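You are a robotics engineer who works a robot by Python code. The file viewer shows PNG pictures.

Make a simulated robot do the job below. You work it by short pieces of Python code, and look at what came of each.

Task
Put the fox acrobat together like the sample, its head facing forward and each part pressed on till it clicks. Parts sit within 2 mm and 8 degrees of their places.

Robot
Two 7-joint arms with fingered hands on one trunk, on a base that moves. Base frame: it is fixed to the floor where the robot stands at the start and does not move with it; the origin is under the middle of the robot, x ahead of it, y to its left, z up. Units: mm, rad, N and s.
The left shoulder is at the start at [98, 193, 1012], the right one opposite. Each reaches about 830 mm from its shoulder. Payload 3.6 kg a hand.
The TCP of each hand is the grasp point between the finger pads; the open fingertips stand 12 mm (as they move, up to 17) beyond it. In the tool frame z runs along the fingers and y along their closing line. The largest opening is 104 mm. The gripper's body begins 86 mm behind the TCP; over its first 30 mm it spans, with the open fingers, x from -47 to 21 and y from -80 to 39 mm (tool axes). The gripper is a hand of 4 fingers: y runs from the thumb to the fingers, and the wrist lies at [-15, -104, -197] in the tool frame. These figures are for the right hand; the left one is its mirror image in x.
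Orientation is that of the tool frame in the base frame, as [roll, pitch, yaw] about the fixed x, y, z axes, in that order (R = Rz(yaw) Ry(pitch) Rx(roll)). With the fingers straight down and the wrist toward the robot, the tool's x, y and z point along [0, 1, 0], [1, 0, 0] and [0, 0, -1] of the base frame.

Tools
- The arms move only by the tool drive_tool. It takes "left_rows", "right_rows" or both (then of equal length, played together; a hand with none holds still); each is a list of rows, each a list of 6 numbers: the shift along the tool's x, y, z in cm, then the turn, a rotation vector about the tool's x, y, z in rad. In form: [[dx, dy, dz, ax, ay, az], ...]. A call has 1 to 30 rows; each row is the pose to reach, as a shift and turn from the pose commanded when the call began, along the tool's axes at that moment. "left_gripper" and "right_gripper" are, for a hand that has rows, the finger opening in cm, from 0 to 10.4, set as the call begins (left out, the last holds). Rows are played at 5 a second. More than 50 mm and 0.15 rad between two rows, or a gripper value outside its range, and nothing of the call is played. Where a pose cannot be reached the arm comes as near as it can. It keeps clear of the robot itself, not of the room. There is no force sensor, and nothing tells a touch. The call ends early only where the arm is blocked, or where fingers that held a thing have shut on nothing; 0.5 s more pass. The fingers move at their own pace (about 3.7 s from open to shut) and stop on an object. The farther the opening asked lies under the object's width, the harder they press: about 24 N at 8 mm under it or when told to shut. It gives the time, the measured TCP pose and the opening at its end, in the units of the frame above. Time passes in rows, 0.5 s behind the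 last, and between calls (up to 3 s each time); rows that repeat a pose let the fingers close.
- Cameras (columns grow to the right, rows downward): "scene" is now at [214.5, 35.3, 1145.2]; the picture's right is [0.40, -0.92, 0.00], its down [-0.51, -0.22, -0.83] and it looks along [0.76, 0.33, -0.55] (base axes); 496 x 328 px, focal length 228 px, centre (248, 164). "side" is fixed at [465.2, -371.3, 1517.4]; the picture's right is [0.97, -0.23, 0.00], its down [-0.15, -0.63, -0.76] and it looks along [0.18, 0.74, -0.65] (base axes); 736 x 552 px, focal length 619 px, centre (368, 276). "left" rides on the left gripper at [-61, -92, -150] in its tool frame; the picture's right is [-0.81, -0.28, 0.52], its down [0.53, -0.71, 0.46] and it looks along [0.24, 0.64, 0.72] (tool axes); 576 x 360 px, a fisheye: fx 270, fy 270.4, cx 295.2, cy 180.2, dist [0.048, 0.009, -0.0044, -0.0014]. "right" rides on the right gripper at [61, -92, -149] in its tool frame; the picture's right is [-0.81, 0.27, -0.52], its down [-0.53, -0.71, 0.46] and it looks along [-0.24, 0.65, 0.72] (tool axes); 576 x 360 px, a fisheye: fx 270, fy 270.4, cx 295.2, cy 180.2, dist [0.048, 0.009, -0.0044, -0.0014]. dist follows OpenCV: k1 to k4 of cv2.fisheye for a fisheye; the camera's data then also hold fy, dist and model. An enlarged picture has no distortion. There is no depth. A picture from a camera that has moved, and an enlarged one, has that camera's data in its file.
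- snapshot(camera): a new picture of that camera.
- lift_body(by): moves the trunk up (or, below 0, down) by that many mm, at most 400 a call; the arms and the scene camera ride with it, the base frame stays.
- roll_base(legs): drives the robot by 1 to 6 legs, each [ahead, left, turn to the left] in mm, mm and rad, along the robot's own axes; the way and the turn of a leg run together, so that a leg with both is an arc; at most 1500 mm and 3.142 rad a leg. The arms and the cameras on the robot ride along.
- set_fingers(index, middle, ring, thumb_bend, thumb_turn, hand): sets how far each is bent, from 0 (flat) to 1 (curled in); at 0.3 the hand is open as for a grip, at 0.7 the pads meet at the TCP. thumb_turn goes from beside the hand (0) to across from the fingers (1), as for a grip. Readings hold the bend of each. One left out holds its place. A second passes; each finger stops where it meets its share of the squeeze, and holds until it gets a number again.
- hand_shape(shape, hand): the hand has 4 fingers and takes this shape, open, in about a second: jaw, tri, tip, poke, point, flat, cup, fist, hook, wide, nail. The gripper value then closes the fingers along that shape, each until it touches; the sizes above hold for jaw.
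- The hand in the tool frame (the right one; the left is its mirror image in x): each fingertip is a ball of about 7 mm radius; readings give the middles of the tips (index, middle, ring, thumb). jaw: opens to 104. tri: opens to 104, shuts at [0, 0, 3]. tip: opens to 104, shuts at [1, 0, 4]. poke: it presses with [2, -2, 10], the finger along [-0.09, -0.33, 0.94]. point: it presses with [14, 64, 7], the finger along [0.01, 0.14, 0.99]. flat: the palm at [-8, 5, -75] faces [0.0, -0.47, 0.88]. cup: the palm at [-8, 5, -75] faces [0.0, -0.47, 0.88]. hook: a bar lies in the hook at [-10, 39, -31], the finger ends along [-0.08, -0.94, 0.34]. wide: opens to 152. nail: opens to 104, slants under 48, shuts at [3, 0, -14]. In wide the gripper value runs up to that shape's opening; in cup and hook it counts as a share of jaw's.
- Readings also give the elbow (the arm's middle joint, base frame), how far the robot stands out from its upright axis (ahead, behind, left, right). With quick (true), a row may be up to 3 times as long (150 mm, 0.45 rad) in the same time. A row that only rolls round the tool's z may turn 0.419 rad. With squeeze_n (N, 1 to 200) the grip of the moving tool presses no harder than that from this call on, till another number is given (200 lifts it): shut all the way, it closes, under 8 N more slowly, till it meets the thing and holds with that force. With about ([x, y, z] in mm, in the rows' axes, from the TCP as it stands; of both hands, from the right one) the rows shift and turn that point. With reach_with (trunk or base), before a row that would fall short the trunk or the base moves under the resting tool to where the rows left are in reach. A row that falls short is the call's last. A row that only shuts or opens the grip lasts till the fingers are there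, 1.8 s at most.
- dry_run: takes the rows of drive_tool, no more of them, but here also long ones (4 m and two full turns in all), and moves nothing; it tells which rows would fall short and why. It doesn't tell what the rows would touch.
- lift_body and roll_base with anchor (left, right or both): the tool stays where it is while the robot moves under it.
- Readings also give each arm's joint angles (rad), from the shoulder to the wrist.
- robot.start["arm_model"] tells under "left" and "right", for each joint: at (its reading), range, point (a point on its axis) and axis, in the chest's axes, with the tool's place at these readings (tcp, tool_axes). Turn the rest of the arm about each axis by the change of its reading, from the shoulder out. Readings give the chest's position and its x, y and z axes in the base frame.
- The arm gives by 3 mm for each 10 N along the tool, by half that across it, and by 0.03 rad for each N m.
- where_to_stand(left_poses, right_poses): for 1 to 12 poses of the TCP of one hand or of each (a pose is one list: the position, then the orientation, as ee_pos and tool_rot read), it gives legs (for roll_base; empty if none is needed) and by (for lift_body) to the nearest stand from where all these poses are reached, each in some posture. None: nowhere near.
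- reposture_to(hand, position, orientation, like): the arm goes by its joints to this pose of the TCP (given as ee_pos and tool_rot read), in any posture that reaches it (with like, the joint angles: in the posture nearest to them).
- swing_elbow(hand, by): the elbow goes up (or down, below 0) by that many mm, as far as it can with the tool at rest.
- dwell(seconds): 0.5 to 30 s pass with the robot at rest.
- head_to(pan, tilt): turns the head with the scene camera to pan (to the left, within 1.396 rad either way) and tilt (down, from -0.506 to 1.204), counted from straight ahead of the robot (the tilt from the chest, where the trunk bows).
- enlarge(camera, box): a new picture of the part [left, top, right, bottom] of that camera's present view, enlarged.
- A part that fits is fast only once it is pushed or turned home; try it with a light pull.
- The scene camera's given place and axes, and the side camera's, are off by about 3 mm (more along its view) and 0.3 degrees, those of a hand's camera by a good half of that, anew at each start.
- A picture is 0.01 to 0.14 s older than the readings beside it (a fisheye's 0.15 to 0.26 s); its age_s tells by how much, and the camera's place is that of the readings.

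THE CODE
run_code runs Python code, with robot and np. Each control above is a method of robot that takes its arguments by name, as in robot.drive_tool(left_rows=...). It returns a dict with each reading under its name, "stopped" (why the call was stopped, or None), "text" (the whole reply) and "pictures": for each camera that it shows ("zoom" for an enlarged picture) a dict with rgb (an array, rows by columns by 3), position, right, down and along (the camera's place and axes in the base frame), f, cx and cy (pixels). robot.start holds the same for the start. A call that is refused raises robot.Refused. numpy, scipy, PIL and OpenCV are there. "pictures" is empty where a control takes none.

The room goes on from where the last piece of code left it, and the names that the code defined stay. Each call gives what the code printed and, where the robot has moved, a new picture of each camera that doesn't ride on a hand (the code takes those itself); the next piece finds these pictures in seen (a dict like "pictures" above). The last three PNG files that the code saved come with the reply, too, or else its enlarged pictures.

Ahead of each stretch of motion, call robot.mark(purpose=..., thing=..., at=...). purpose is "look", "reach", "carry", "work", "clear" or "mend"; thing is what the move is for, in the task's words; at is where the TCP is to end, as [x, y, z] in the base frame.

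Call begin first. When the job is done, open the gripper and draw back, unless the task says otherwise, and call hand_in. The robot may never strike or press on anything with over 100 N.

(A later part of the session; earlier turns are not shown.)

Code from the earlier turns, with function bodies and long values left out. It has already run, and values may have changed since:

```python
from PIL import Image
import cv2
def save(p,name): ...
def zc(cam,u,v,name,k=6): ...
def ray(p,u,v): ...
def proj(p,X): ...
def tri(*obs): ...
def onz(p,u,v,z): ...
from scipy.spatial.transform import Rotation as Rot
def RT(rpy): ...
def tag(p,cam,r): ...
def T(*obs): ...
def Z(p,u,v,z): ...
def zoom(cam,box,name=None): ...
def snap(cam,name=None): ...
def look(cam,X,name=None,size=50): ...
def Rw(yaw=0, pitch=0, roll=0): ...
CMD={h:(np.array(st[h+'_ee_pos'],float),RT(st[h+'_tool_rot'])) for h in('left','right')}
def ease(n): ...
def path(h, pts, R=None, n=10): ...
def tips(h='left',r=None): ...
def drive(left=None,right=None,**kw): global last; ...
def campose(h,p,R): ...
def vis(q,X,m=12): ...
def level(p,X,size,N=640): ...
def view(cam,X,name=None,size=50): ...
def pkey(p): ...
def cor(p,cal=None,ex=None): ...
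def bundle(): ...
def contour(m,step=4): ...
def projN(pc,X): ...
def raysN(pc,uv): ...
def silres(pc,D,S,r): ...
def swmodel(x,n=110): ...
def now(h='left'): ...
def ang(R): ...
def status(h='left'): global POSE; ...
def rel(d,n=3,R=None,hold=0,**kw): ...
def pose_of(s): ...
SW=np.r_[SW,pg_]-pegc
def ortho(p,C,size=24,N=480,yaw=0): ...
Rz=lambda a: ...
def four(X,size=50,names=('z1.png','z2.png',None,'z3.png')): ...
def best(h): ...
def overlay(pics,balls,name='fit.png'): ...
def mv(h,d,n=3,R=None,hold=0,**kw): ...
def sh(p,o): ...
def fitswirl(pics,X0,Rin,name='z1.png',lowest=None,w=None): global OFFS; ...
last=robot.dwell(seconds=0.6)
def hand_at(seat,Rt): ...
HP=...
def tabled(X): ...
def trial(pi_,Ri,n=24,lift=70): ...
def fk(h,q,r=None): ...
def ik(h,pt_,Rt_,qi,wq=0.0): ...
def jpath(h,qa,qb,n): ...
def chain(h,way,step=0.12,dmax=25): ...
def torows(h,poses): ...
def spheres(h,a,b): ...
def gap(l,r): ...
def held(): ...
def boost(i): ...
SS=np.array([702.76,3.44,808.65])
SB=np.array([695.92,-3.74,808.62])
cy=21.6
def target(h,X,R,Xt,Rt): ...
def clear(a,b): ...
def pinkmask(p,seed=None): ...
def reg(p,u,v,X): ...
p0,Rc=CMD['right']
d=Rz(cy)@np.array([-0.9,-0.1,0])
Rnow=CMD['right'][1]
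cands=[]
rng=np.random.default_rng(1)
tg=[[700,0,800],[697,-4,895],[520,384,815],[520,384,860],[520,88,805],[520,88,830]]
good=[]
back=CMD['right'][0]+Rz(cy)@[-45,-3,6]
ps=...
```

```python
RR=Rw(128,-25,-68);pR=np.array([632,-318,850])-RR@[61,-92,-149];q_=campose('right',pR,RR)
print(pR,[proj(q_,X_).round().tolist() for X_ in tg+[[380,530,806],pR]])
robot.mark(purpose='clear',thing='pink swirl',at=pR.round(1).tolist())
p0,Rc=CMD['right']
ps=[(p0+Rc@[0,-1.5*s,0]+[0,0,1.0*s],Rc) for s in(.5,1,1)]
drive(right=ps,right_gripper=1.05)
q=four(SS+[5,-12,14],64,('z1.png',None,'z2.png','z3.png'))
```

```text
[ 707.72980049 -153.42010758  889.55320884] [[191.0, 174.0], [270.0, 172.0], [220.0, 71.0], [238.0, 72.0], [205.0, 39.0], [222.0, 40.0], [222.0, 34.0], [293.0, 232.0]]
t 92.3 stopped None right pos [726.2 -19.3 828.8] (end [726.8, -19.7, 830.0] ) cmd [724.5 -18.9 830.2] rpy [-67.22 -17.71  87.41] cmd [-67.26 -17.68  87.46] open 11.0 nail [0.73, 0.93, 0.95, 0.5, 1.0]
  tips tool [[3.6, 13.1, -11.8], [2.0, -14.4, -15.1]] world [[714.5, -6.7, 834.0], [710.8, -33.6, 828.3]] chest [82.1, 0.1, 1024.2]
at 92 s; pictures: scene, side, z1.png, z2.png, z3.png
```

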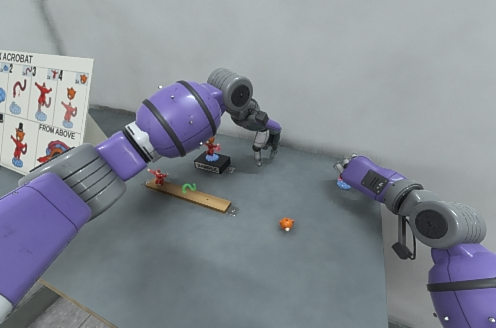

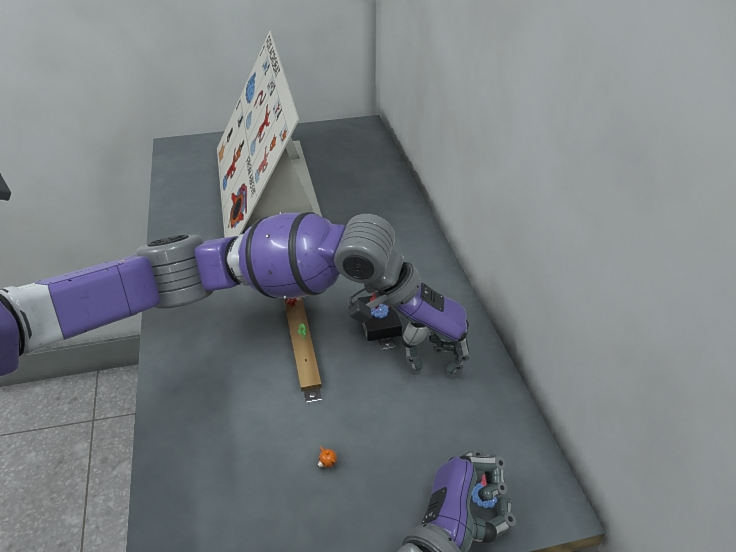

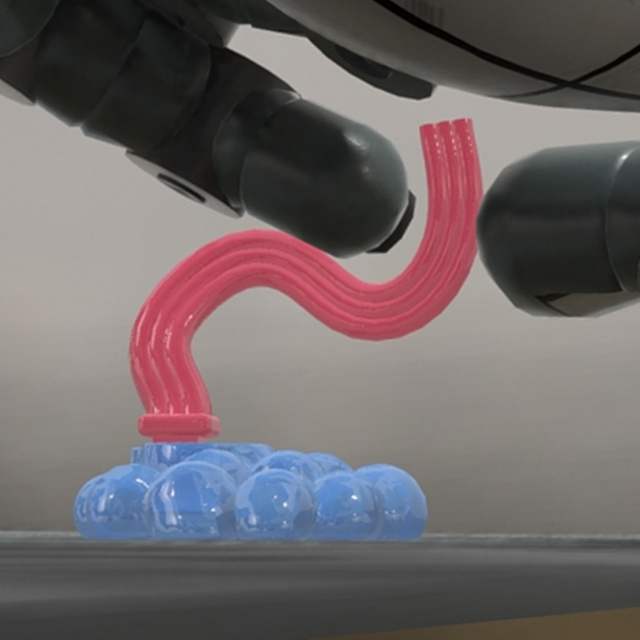

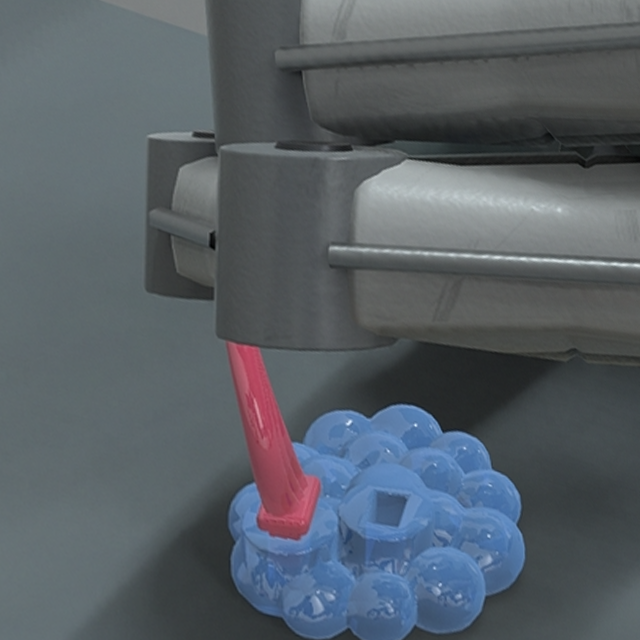

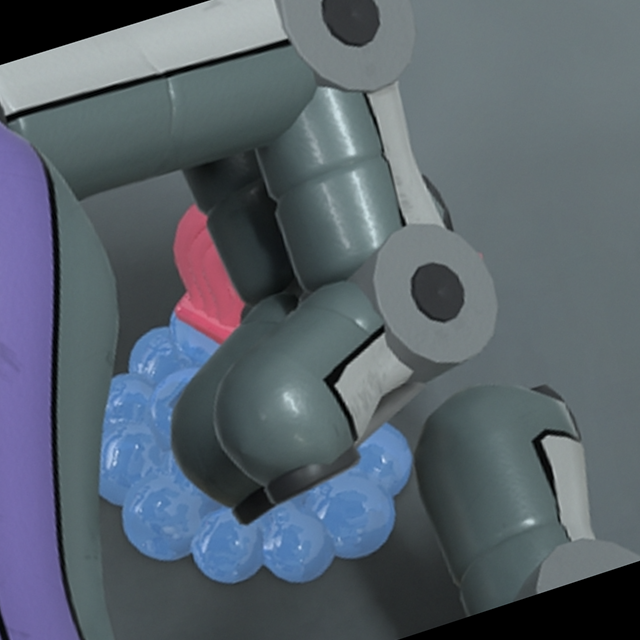

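```python
RR=Rw(130,-25,-77);pR=np.array([632,-318,850])-RR@[61,-92,-149];q_=campose('right',pR,RR)
print(pR,[proj(q_,X_).round().tolist() for X_ in tg+[[380,530,806]]])
p0,Rc=CMD['right'];b1=p0-Rc[:,2]*26
ps=[(p0-Rc[:,2]*s,Rc) for s in(3,9,17,26)]
CMD['right']=(b1,Rc);ps2=path('right',[b1-Rc[:,2]*22+[0,-15,5],[680,-110,895],pR],RR,10);CMD['right']=(p0,Rc)
ps=ps+ps2
print([round(float(min(tabled(a+b@v)-r for v,r in HP.values()))) for a,b in ps])
t=robot.dry_run(right_rows=torows('right',ps))['text'].split('\n')[0];print(t);assert t.startswith('every')
robot.mark(purpose='clear',thing='pink swirl',at=pR.round(1).tolist())
drive(right=ps)
g=four(SS+[3,-8,12],64,(None,)*4)
Xs,Rs=fitswirl(g,SS+[-1,2,1],Rz(25),None);Xs,Rs=fitswirl(g,Xs,Rs,'fit.png');snap('right','r.png')
```

```text
[ 707.17200203 -160.37708069  912.37135094] [[160.0, 160.0], [241.0, 165.0], [201.0, 59.0], [219.0, 62.0], [190.0, 25.0], [207.0, 27.0], [207.0, 22.0]]
[7, 8, 10, 11, 20, 31, 39, 51, 68, 87, 105, 119, 129, 134]
every row is in reach
t 95.5 stopped None right pos [ 708.7 -159.1  911.8] (end [708.1, -159.7, 911.2] ) cmd [ 707.2 -160.4  912.4] rpy [-77.2  -24.77 130.09] cmd [-77. -25. 130.] open 11.1 nail [0.73, 0.93, 0.95, 0.5, 1.0]
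  tips tool [[3.6, 13.1, -11.8], [2.0, -14.4, -15.1]] world [[691.4, -157.6, 916.5], [705.9, -179.3, 907.0]] chest [82.2, 0.2, 1023.9]
swirl seat [703.64   4.06 810.14] rpy [-2.9 -0.2 22.5] offs [ 1.78 -2.5   0.09  0.28  0.24  1.73 -0.01  0.03] med 0.053
swirl seat [703.64   4.05 810.17] rpy [-3.  -0.1 22.4] offs [ 1.76 -2.46  0.08  0.27  0.2   1.66 -0.01  0.03] med 0.051
at 95 s; pictures: scene, side, fit.png, r.png
```

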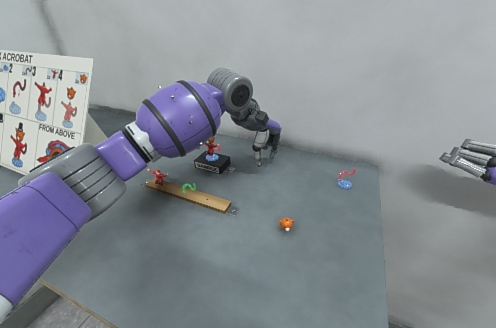

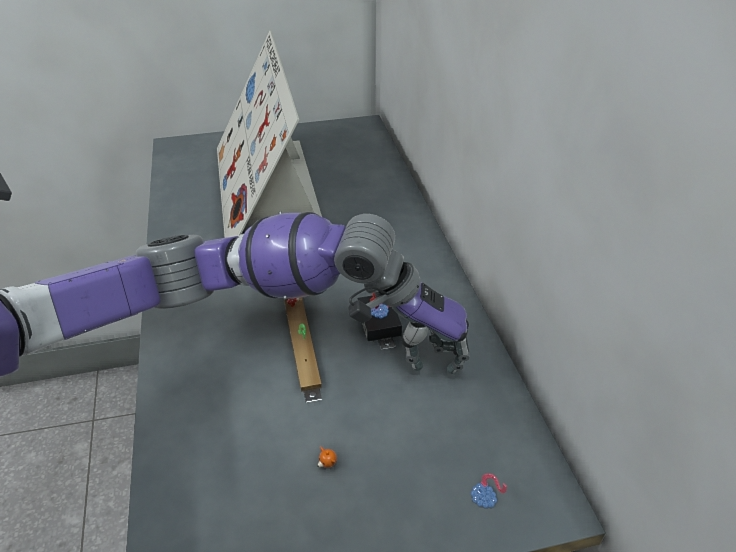

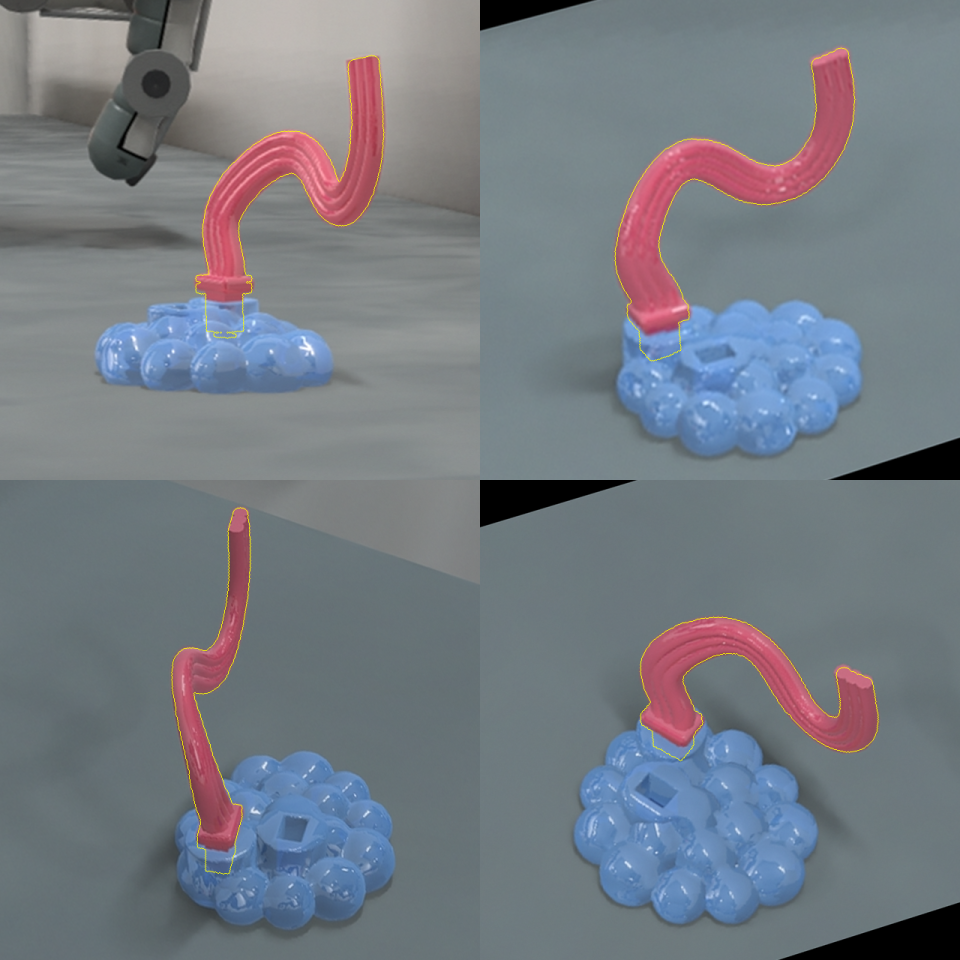

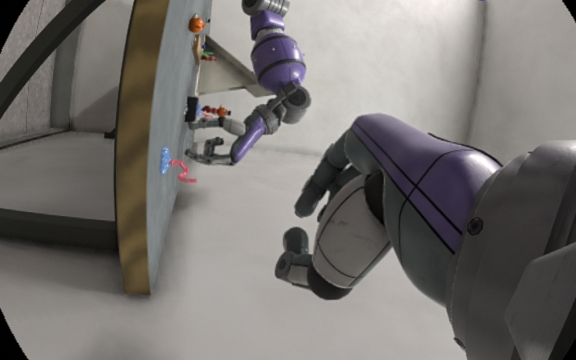

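```python
import inspect
P=four(np.array([703,-3,818.]),60)
print(Xs,Rs, SS,SB,cy)
print(last['text'])
```

```text
[703.63794671   4.04530807 810.16651805] [[ 0.92478558 -0.37992416 -0.02071867]
 [ 0.38048674  0.92358248  0.04717241]
 [ 0.00121346 -0.05150755  0.99867187]] [702.76   3.44 808.65] [695.92  -3.74 808.62] 21.6
clock: 95.5
left_ee_pos: [701.3, 195.3, 826.0]
left_tool_rot: [-3.139, 0.002, 1.225]
left_opening: 35.8
left_shape: tip
left_bend: [0.56, 0.93, 0.95, 0.56, 1.0]
left_fingertips: [[-0.3, 24.0, 3.9], [9.1, -3.6, -47.8], [24.9, -6.2, -55.6], [0.5, -25.1, 2.8]]
left_joint angles: [1.89, 0.637, -0.942, 1.306, 1.077, -1.258, 0.173]
left_elbow: [355.8, 357.1, 942.2]
right_ee_pos: [708.1, -159.7, 911.2]
right_tool_rot: [2.016, 1.087, 2.768]
right_opening: 11.1
right_shape: nail
right_bend: [0.73, 0.93, 0.95, 0.5, 1.0]
right_fingertips: [[3.6, 13.1, -11.8], [-9.0, -3.9, -47.7], [-25.1, -6.9, -55.5], [2.0, -14.4, -15.1]]
right_joint angles: [1.679, 0.447, -0.284, 0.773, -1.009, 1.494, 0.668]
right_elbow: [356.7, -317.1, 887.5]
right joints allow a turn about the tool's z of: [4.712, -3.316]
trunk travel left (down, up): [-240.0, 297.0]
robot x, y, heading: [2.1, 0.1, -0.0]
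stands out: [749.0, 293.0, 437.0, 429.0]
chest position: [82.2, 0.2, 1023.9]
chest axes: [[0.7954, -0.0001, -0.6061], [0.0, 1.0, -0.0001], [0.6061, 0.0, 0.7954]]
head pan, tilt: [0.408, 0.588]
at 95 s; pictures: z1.png, z2.png, z3.png
```

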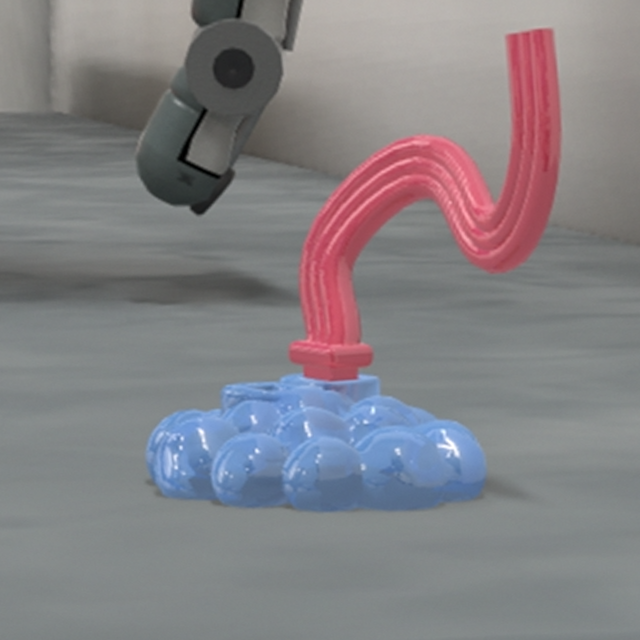

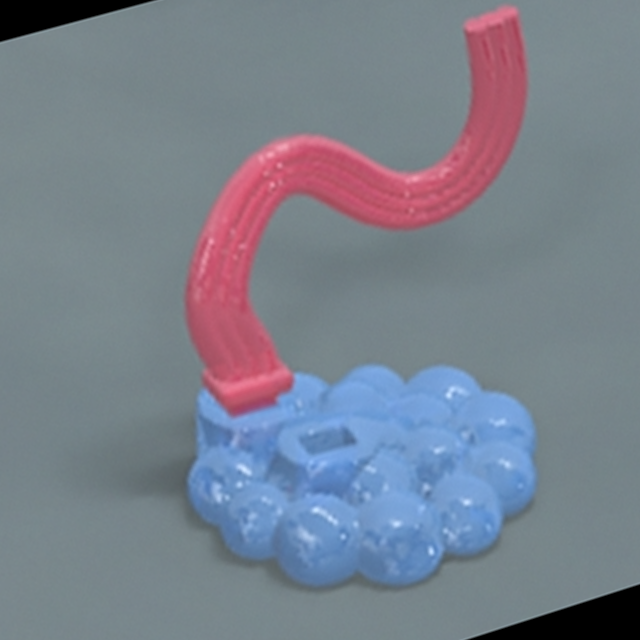

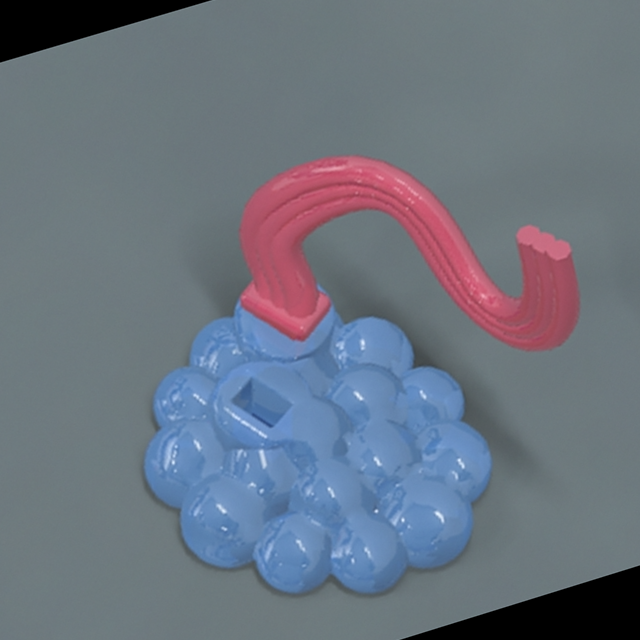

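```python
snap('side','z1.png');snap('right','z2.png');snap('left','z3.png')
Xs2,Rs2=fitswirl(P,Xs,Rs,None)
for yaw in (15,22,25):
  for pit in (0,8,13):
    Rg=Rw(yaw,pit);c=Xs+Rs@[1.2,2,9.5];pg=c-Rg@[0,0,3.5]
    print(yaw,pit,pg.round(1),gap((pg,Rg),CMD['right']), robot.dry_run(left_rows=torows('left',[(pg+[0,60,5],Rg),(pg,Rg)]))['text'][:200])
print(SW.shape)
```

```text
swirl seat [703.58   4.05 810.22] rpy [-2.9 -0.2 22.4] offs [ 1.92 -2.5   0.15  0.28  0.14  1.75 -0.02  0.03] med 0.054
15 0 [703.8   6.8 823.1] 80 every row is in reach
left fingertips at the last pose, as now bent (base frame): [[727.0, 13.0, 819.0], [698.0, 14.0, 871.0], [691.0, 29.0, 879.0], [680.0, 0.0, 820.0]]
15 8 [704.3   6.9 823. ] 85 every row is in reach
left fingertips at the last pose, as now bent (base frame): [[727.0, 13.0, 815.0], [705.0, 16.0, 871.0], [699.0, 31.0, 879.0], [680.0, 0.0, 823.0]]
15 13 [704.6   7.  823. ] 85 every row is in reach
left fingertips at the last pose, as now bent (base frame): [[726.0, 13.0, 813.0], [709.0, 17.0, 870.0], [704.0, 32.0, 879.0], [680.0, 0.0, 825.0]]
22 0 [703.8   6.8 823.1] 69 every row is in reach
left fingertips at the last pose, as now bent (base frame): [[726.0, 16.0, 819.0], [697.0, 13.0, 871.0], [688.0, 27.0, 879.0], [681.0, -3.0, 820.0]]
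22 8 [704.2   7.  823. ] 76 every row is in reach
left fingertips at the last pose, as now bent (base frame): [[726.0, 15.0, 815.0], [704.0, 16.0, 871.0], [696.0, 30.0, 879.0], [681.0, -3.0, 823.0]]
22 13 [704.5   7.1 823. ] 79 every row is in reach
left fingertips at the last pose, as now bent (base frame): [[725.0, 15.0, 813.0], [708.0, 18.0, 870.0], [701.0, 32.0, 879.0], [681.0, -2.0, 825.0]]
25 0 [703.8   6.8 823.1] 65 every row is in reach
left fingertips at the last pose, as now bent (base frame): [[726.0, 17.0, 819.0], [696.0, 13.0, 871.0], [687.0, 26.0, 879.0], [681.0, -4.0, 820.0]]
25 8 [704.2   7.  823. ] 73 every row is in reach
left fingertips at the last pose, as now bent (base frame): [[725.0, 17.0, 815.0], [703.0, 16.0, 871.0], [695.0, 30.0, 879.0], [681.0, -4.0, 823.0]]
25 13 [704.5   7.1 823. ] 77 every row is in reach
left fingertips at the last pose, as now bent (base frame): [[725.0, 16.0, 813.0], [707.0, 18.0, 870.0], [699.0, 32.0, 879.0], [682.0, -4.0, 825.0]]
(1260, 3)
at 95 s; pictures: scene, side, z1.png, z2.png, z3.png
```

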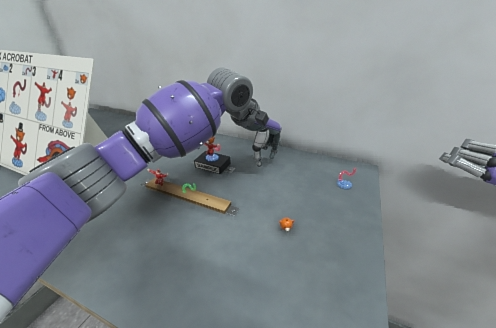

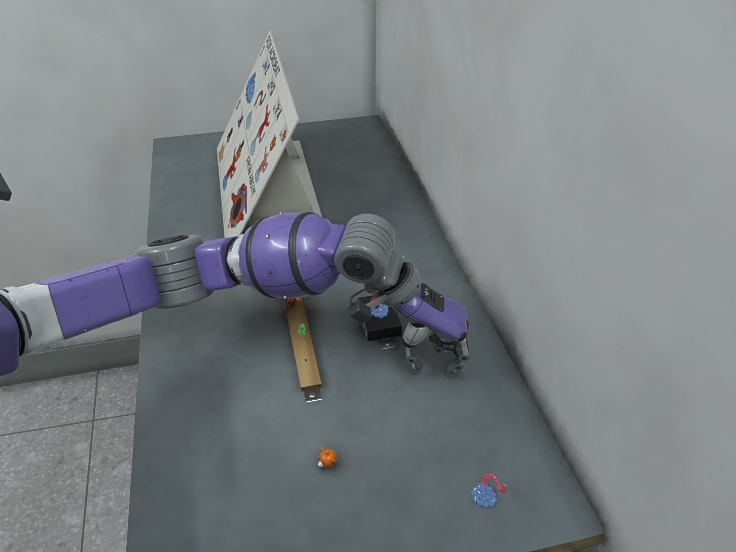

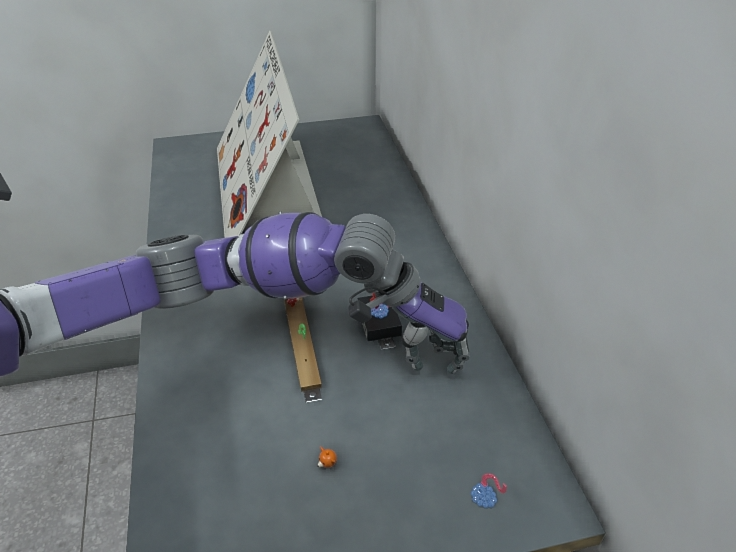

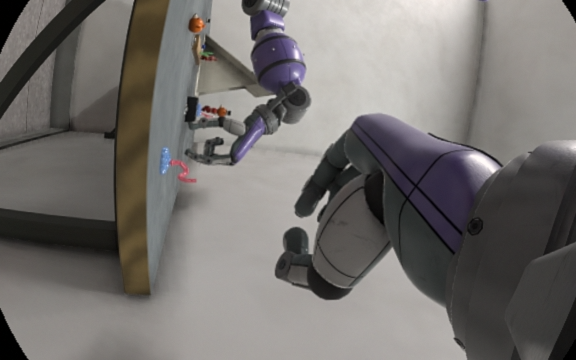

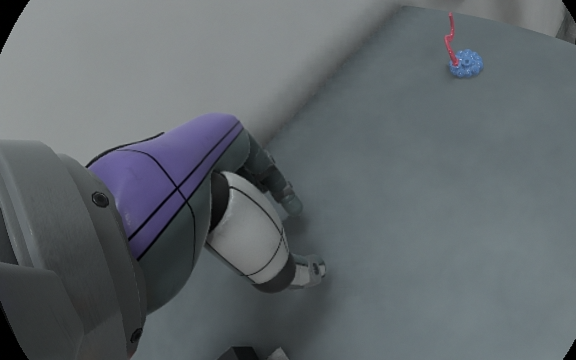

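```python
Xs,Rs=Xs2,Rs2
Rg=Rw(25,11);c=Xs+Rs@[1.3,1.7,10];pg=c-Rg@[0,0,3.5]
robot.mark(purpose='reach',thing='pink swirl',at=pg.tolist())
ey=Rz(25)@[0,1,0] if callable(Rz) else None
print(ey,pg)
drive(left=path('left',[pg+ey*110+[0,0,3],pg+ey*50+[0,0,1],pg],Rg,10),left_gripper=2.0,squeeze_n=7)
P=four(c,50)
```

```text
[-0.42261826  0.90630779  0.        ] [704.52431884   6.85390381 823.56295376]
t 98.0 stopped None left pos [705.5   6.5 823.5] (end [705.3, 6.7, 822.9] ) cmd [704.5   6.9 823.6] rpy [ 0.17 10.94 25.26] cmd [ 0. 11. 25.] open 21.7 tip [0.62, 0.93, 0.95, 0.62, 1.0]
  tips tool [[-0.5, 15.9, 4.4], [0.0, -17.7, 3.6]] world [[719.1, 12.4, 816.1], [689.2, -1.2, 823.3]] chest [82.2, 0.2, 1023.9]
at 98 s; pictures: scene, side, z1.png, z2.png, z3.png
```

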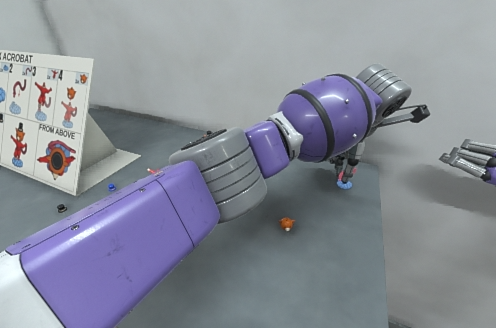

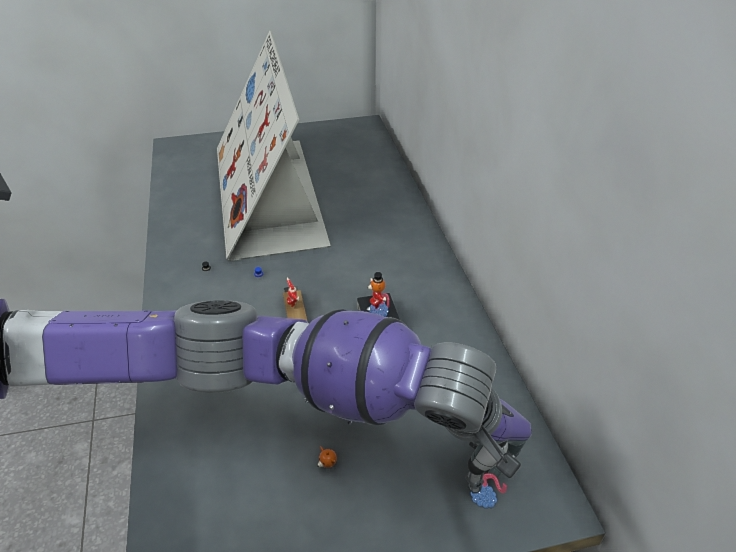

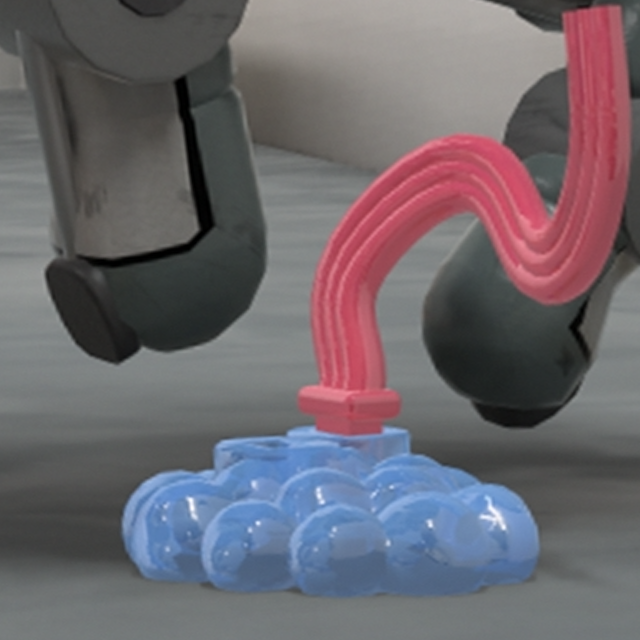

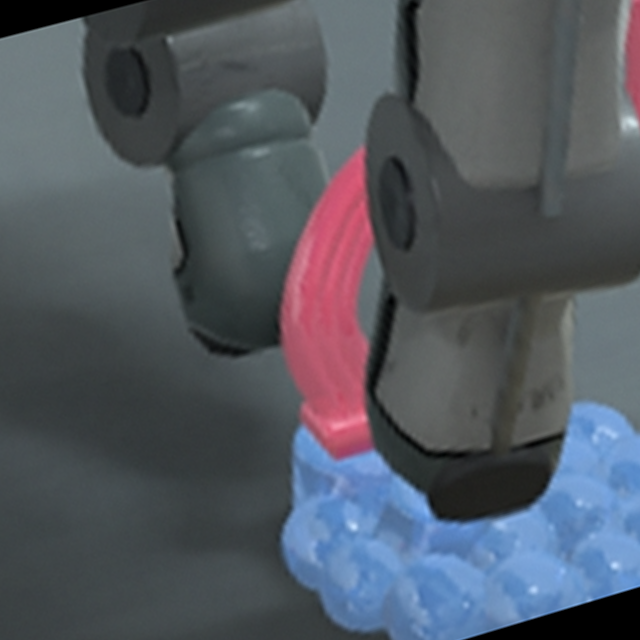

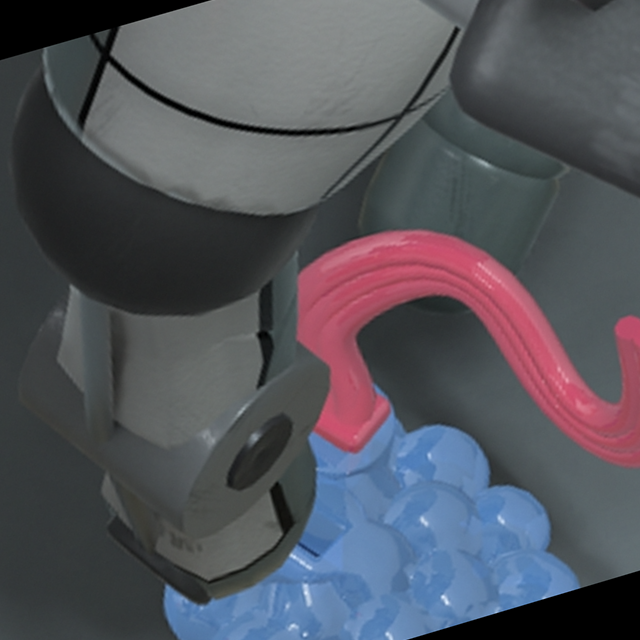

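```python
X_,R_=fitswirl(P,Xs,Rs,None)
def ov(pcs,balls,name='z1.png'):
    ims=[]
    for pc in pcs:
        im=np.asarray(pc['rgb']).astype(np.uint8).copy()
        for X,r in balls:
            u,v=proj(pc,X);cv2.circle(im,(int(round(u)),int(round(v))),max(1,int(round(r*pc['f']/np.linalg.norm(X-pc['position'])))),(255,255,0),1)
        ims.append(cv2.resize(im,(480,480),interpolation=cv2.INTER_AREA))
    while len(ims)<4: ims.append(ims[0]*0)
    Image.fromarray(np.vstack([np.hstack(ims[:2]),np.hstack(ims[2:4])])).save(name)
PC=[sh(p,o) for p,o in zip(P,OFFS)]
p_,Rn=best('left');ft=np.array(last['left_fingertips'])[[0,3]]@Rn.T+p_
print(ft,(ft-X_)@R_)
ov(PC,[(ft[0],7.4),(ft[1],7.4),(c,.3)])
save(P[2],'z2.png')
```

```text
swirl seat [703.86   3.95 810.21] rpy [-3.1 -0.3 22.1] offs [ 1.74 -2.21 -0.1   0.49  2.15 -0.49 -0.14  0.1 ] med 0.056
[[718.99393995  12.46534337 815.8475373 ]
 [689.08431617  -1.09814446 823.00967405]] [[ 17.25375189   1.89756588   5.66532981]
 [-15.52440583   0.18023434  12.91054539]]
at 98 s; pictures: z1.png, z2.png
```

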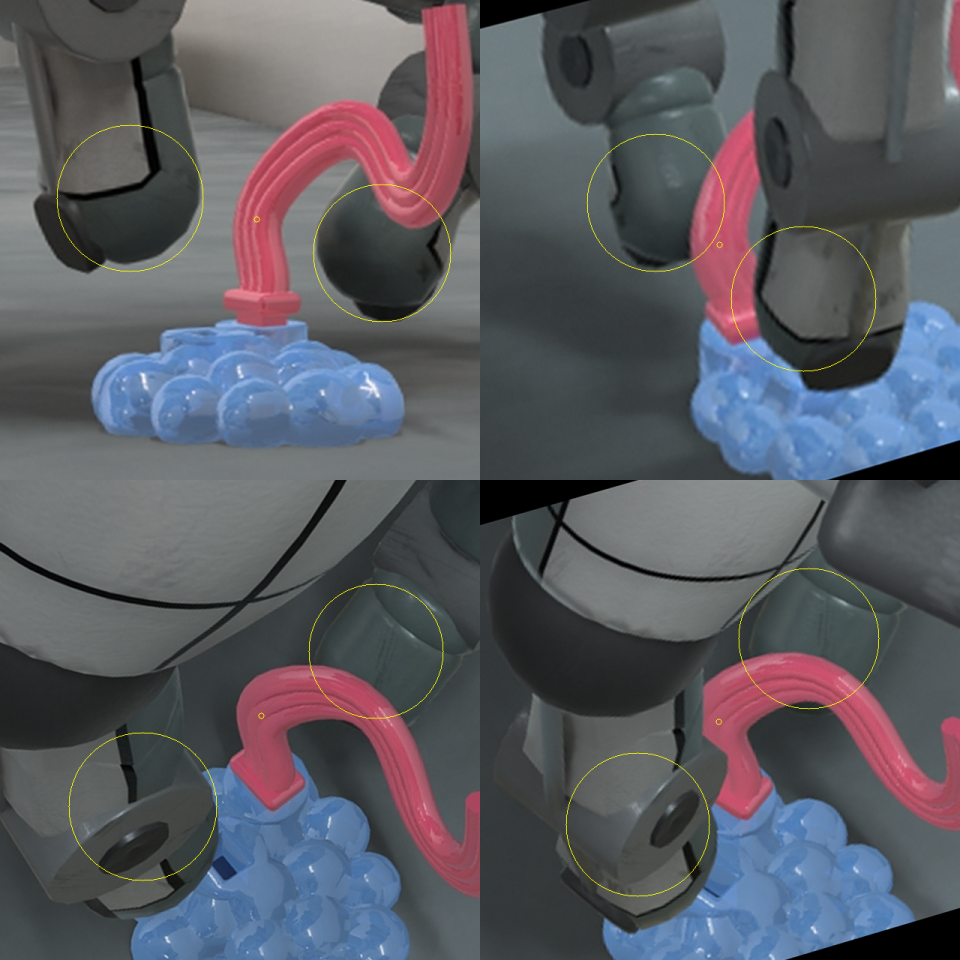

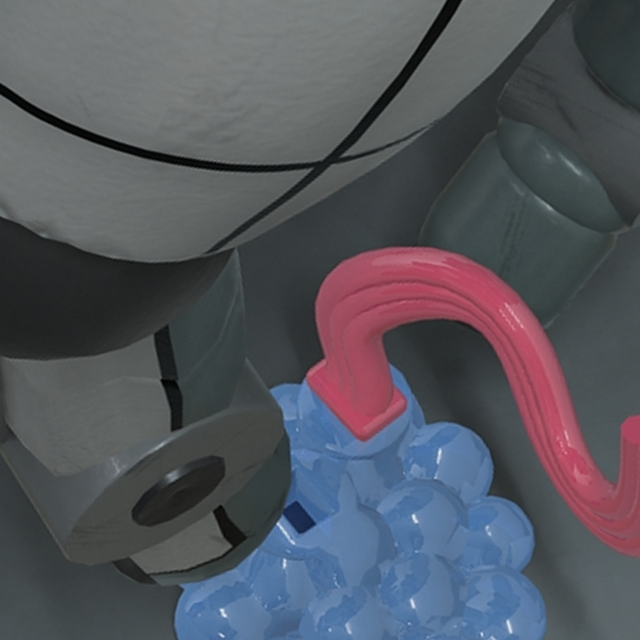

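```python
d=Rz(22.1)@[1.1,2.2,0.5]
robot.mark(purpose='reach',thing='pink swirl',at=(CMD['left'][0]+d).tolist())
mv('left',d,2,hold=5,left_gripper=0,squeeze_n=6)
P=four(c,50)
X_,R_=fitswirl(P,Xs,Rs,None)
save(P[2],'z3.png')
```

```text
t 99.8 stopped None left pos [704.6   8.9 823.8] (end [706.0, 9.0, 822.3] ) cmd [704.7   9.3 824.1] rpy [ 0.11 10.95 25.22] cmd [ 0. 11. 25.] open 3.5 tip [0.7, 0.97, 0.99, 0.68, 1.0]
  tips tool [[-0.9, 6.0, 4.0], [-0.3, -9.5, 2.2]] world [[709.6, 10.3, 818.7], [695.9, 4.5, 823.4]] chest [82.1, 0.1, 1023.9]
swirl seat [701.84   4.23 811.12] rpy [-3.6  1.7 18. ] offs [ 1.81 -2.12 -0.17  0.52  0.37 -0.31 -0.04  0.08] med 0.072
at 100 s; pictures: scene, side, z1.png, z2.png, z3.png
```

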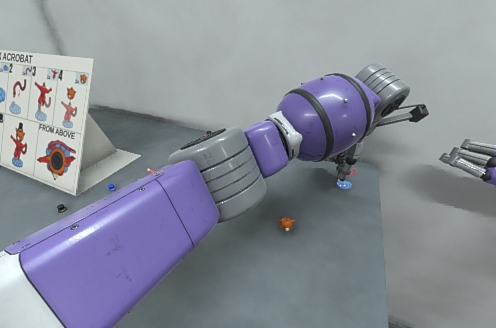

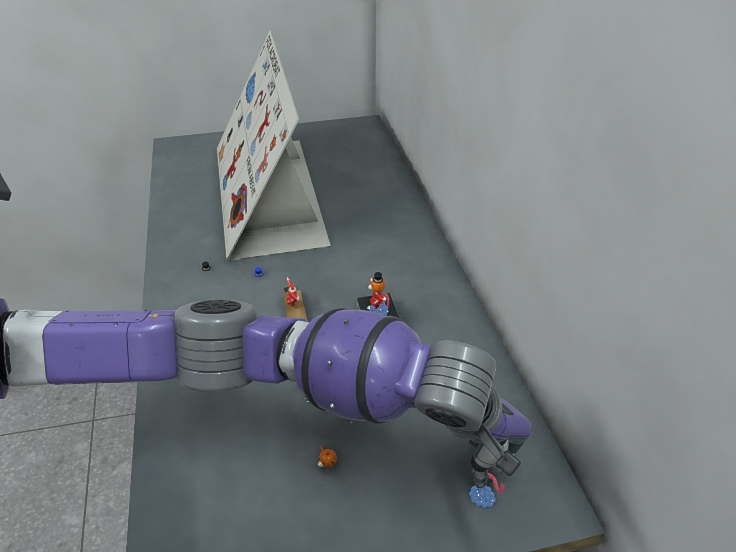

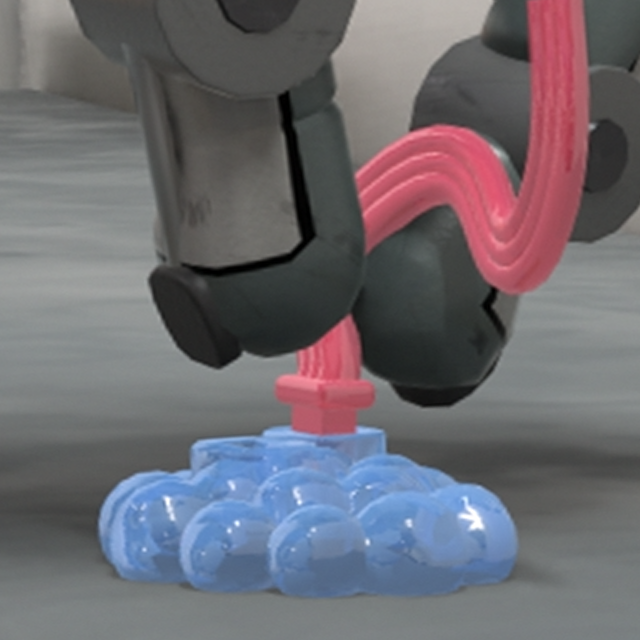

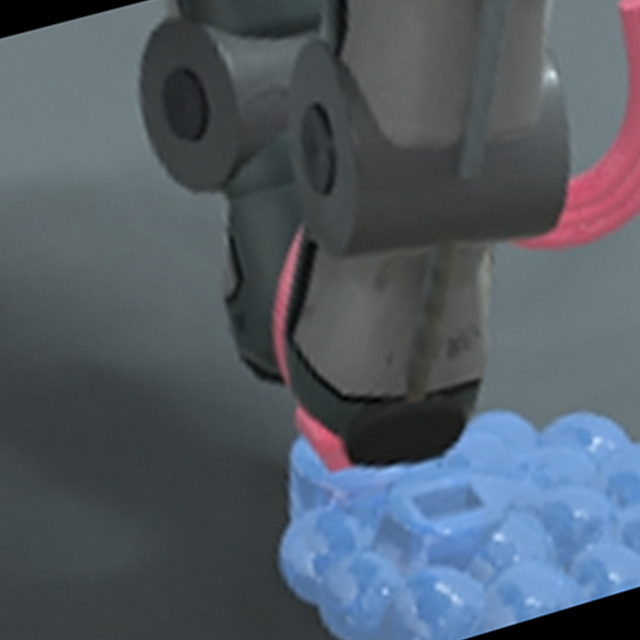

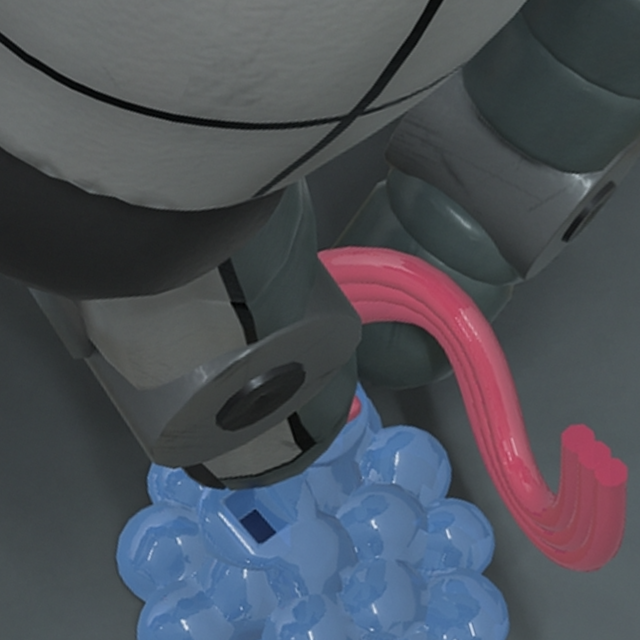

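```python
robot.mark(purpose='work',thing='pink swirl',at=(CMD['left'][0]+[0,0,-6]).tolist())
mv('left',[0,0,-6],4,hold=1)
P=four(c,50)
X_,R_=fitswirl(P,X_-[0,0,1.5],R_,None)
save(P[2],'z3.png')
```

```text
t 101.3 stopped None left pos [704.2   8.1 820.4] (end [705.0, 8.6, 819.2] ) cmd [704.7   9.3 818.1] rpy [ 0.01 10.83 25.04] cmd [ 0. 11. 25.] open 1.7 tip [0.7, 0.99, 1.0, 0.68, 1.0]
  tips tool [[-1.7, 5.4, 3.9], [0.3, -9.0, 2.8]] world [[709.1, 8.5, 815.6], [695.6, 4.4, 819.4]] chest [81.9, 0.0, 1024.0]
swirl seat [701.25   4.24 809.1 ] rpy [-3.6  0.3 19.4] offs [ 2.   -1.99 -0.16  0.43  1.19  0.18 -0.11  0.07] med 0.074
at 101 s; pictures: scene, side, z1.png, z2.png, z3.png
```

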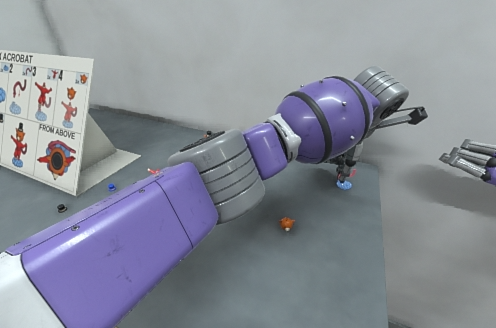

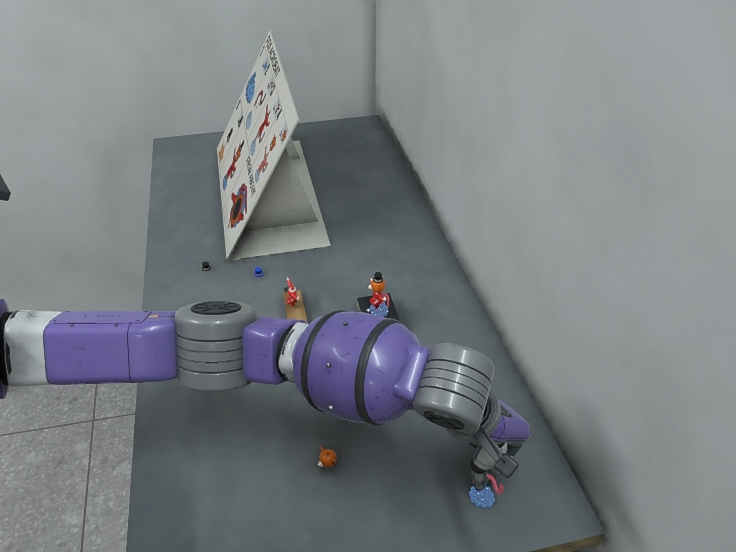

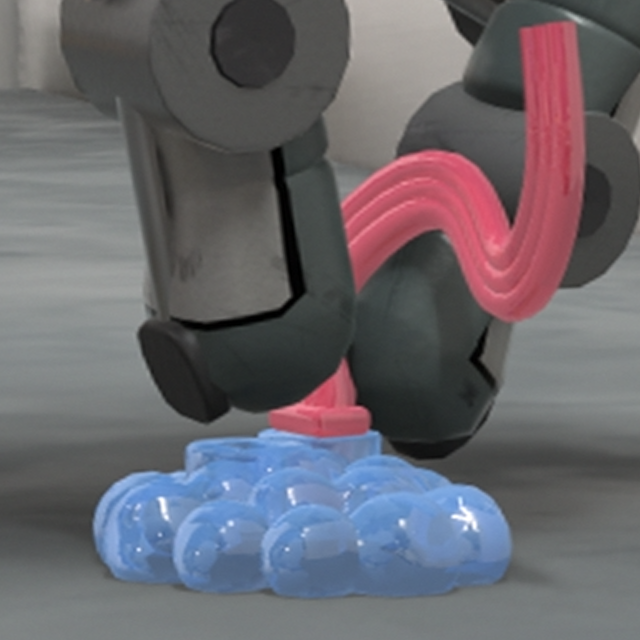

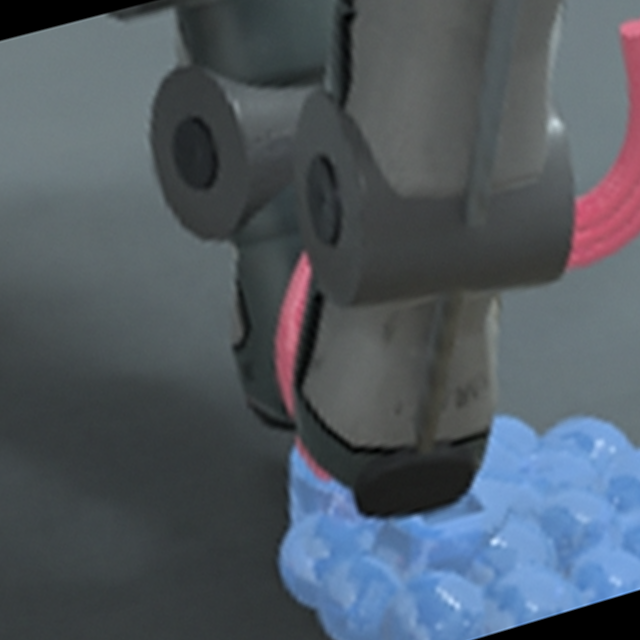

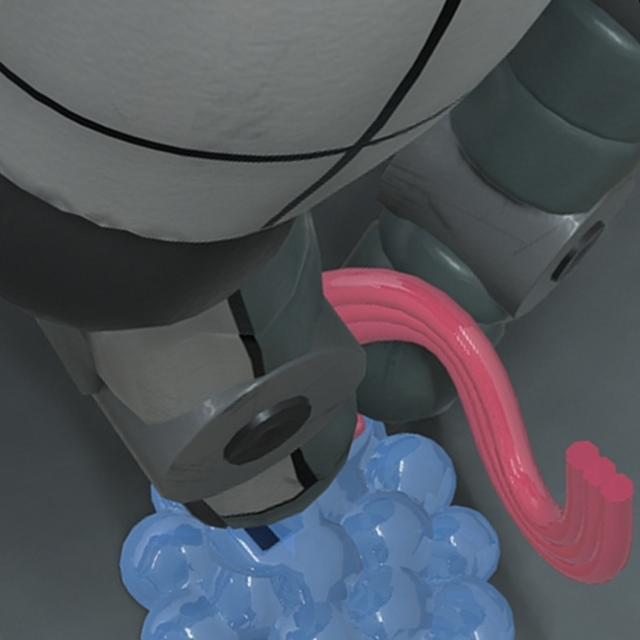

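```python
q=view('right',X_+[1.9,0,2.2],'z1.png',18)
q2=view('right',np.array([652,329,835.]),'z2.png',60)
```

```text
at 101 s; pictures: z1.png, z2.png
```

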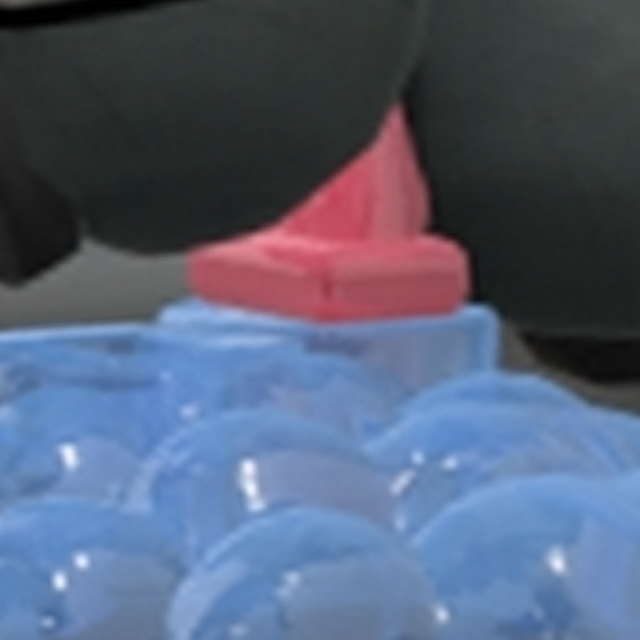

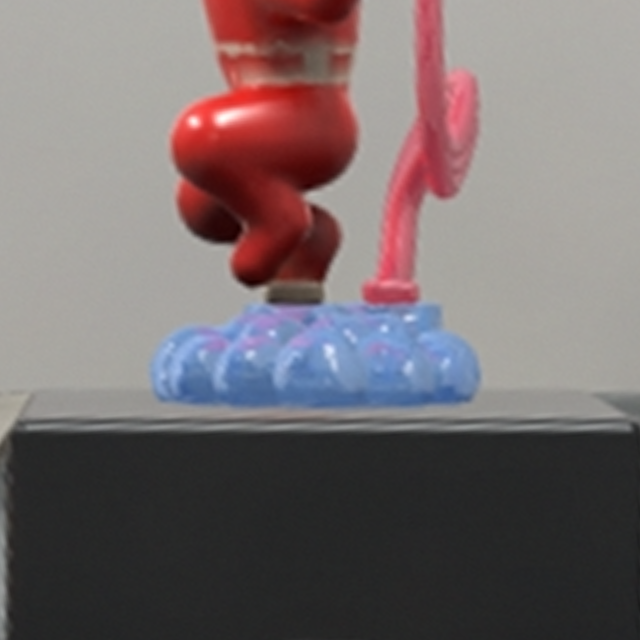

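```python
robot.mark(purpose='work',thing='pink swirl',at=(CMD['left'][0]+[0,0,7]).tolist())
mv('left',[0,0,7],4,squeeze_n=5)
P=four(c,56)
X_,R_=fitswirl(P,X_+[0,0,3],R_,None)
```

```text
t 102.5 stopped None left pos [704.7   8.8 825.6] (end [705.5, 8.4, 824.3] ) cmd [704.7   9.3 825.1] rpy [ 0.06 10.92 25.16] cmd [ 0. 11. 25.] open 1.8 tip [0.69, 0.97, 0.99, 0.69, 1.0]
  tips tool [[-1.2, 6.9, 3.7], [-1.1, -8.6, 3.4]] world [[710.7, 10.3, 820.6], [697.0, 4.0, 823.9]] chest [82.1, 0.1, 1023.9]
swirl seat [701.87   5.46 812.56] rpy [-1.7  1.4 21.1] offs [ 1.76 -2.03 -0.03  0.57  0.99 -0.29 -0.08  0.05] med 0.065
at 103 s; pictures: scene, side, z1.png, z2.png, z3.png
```

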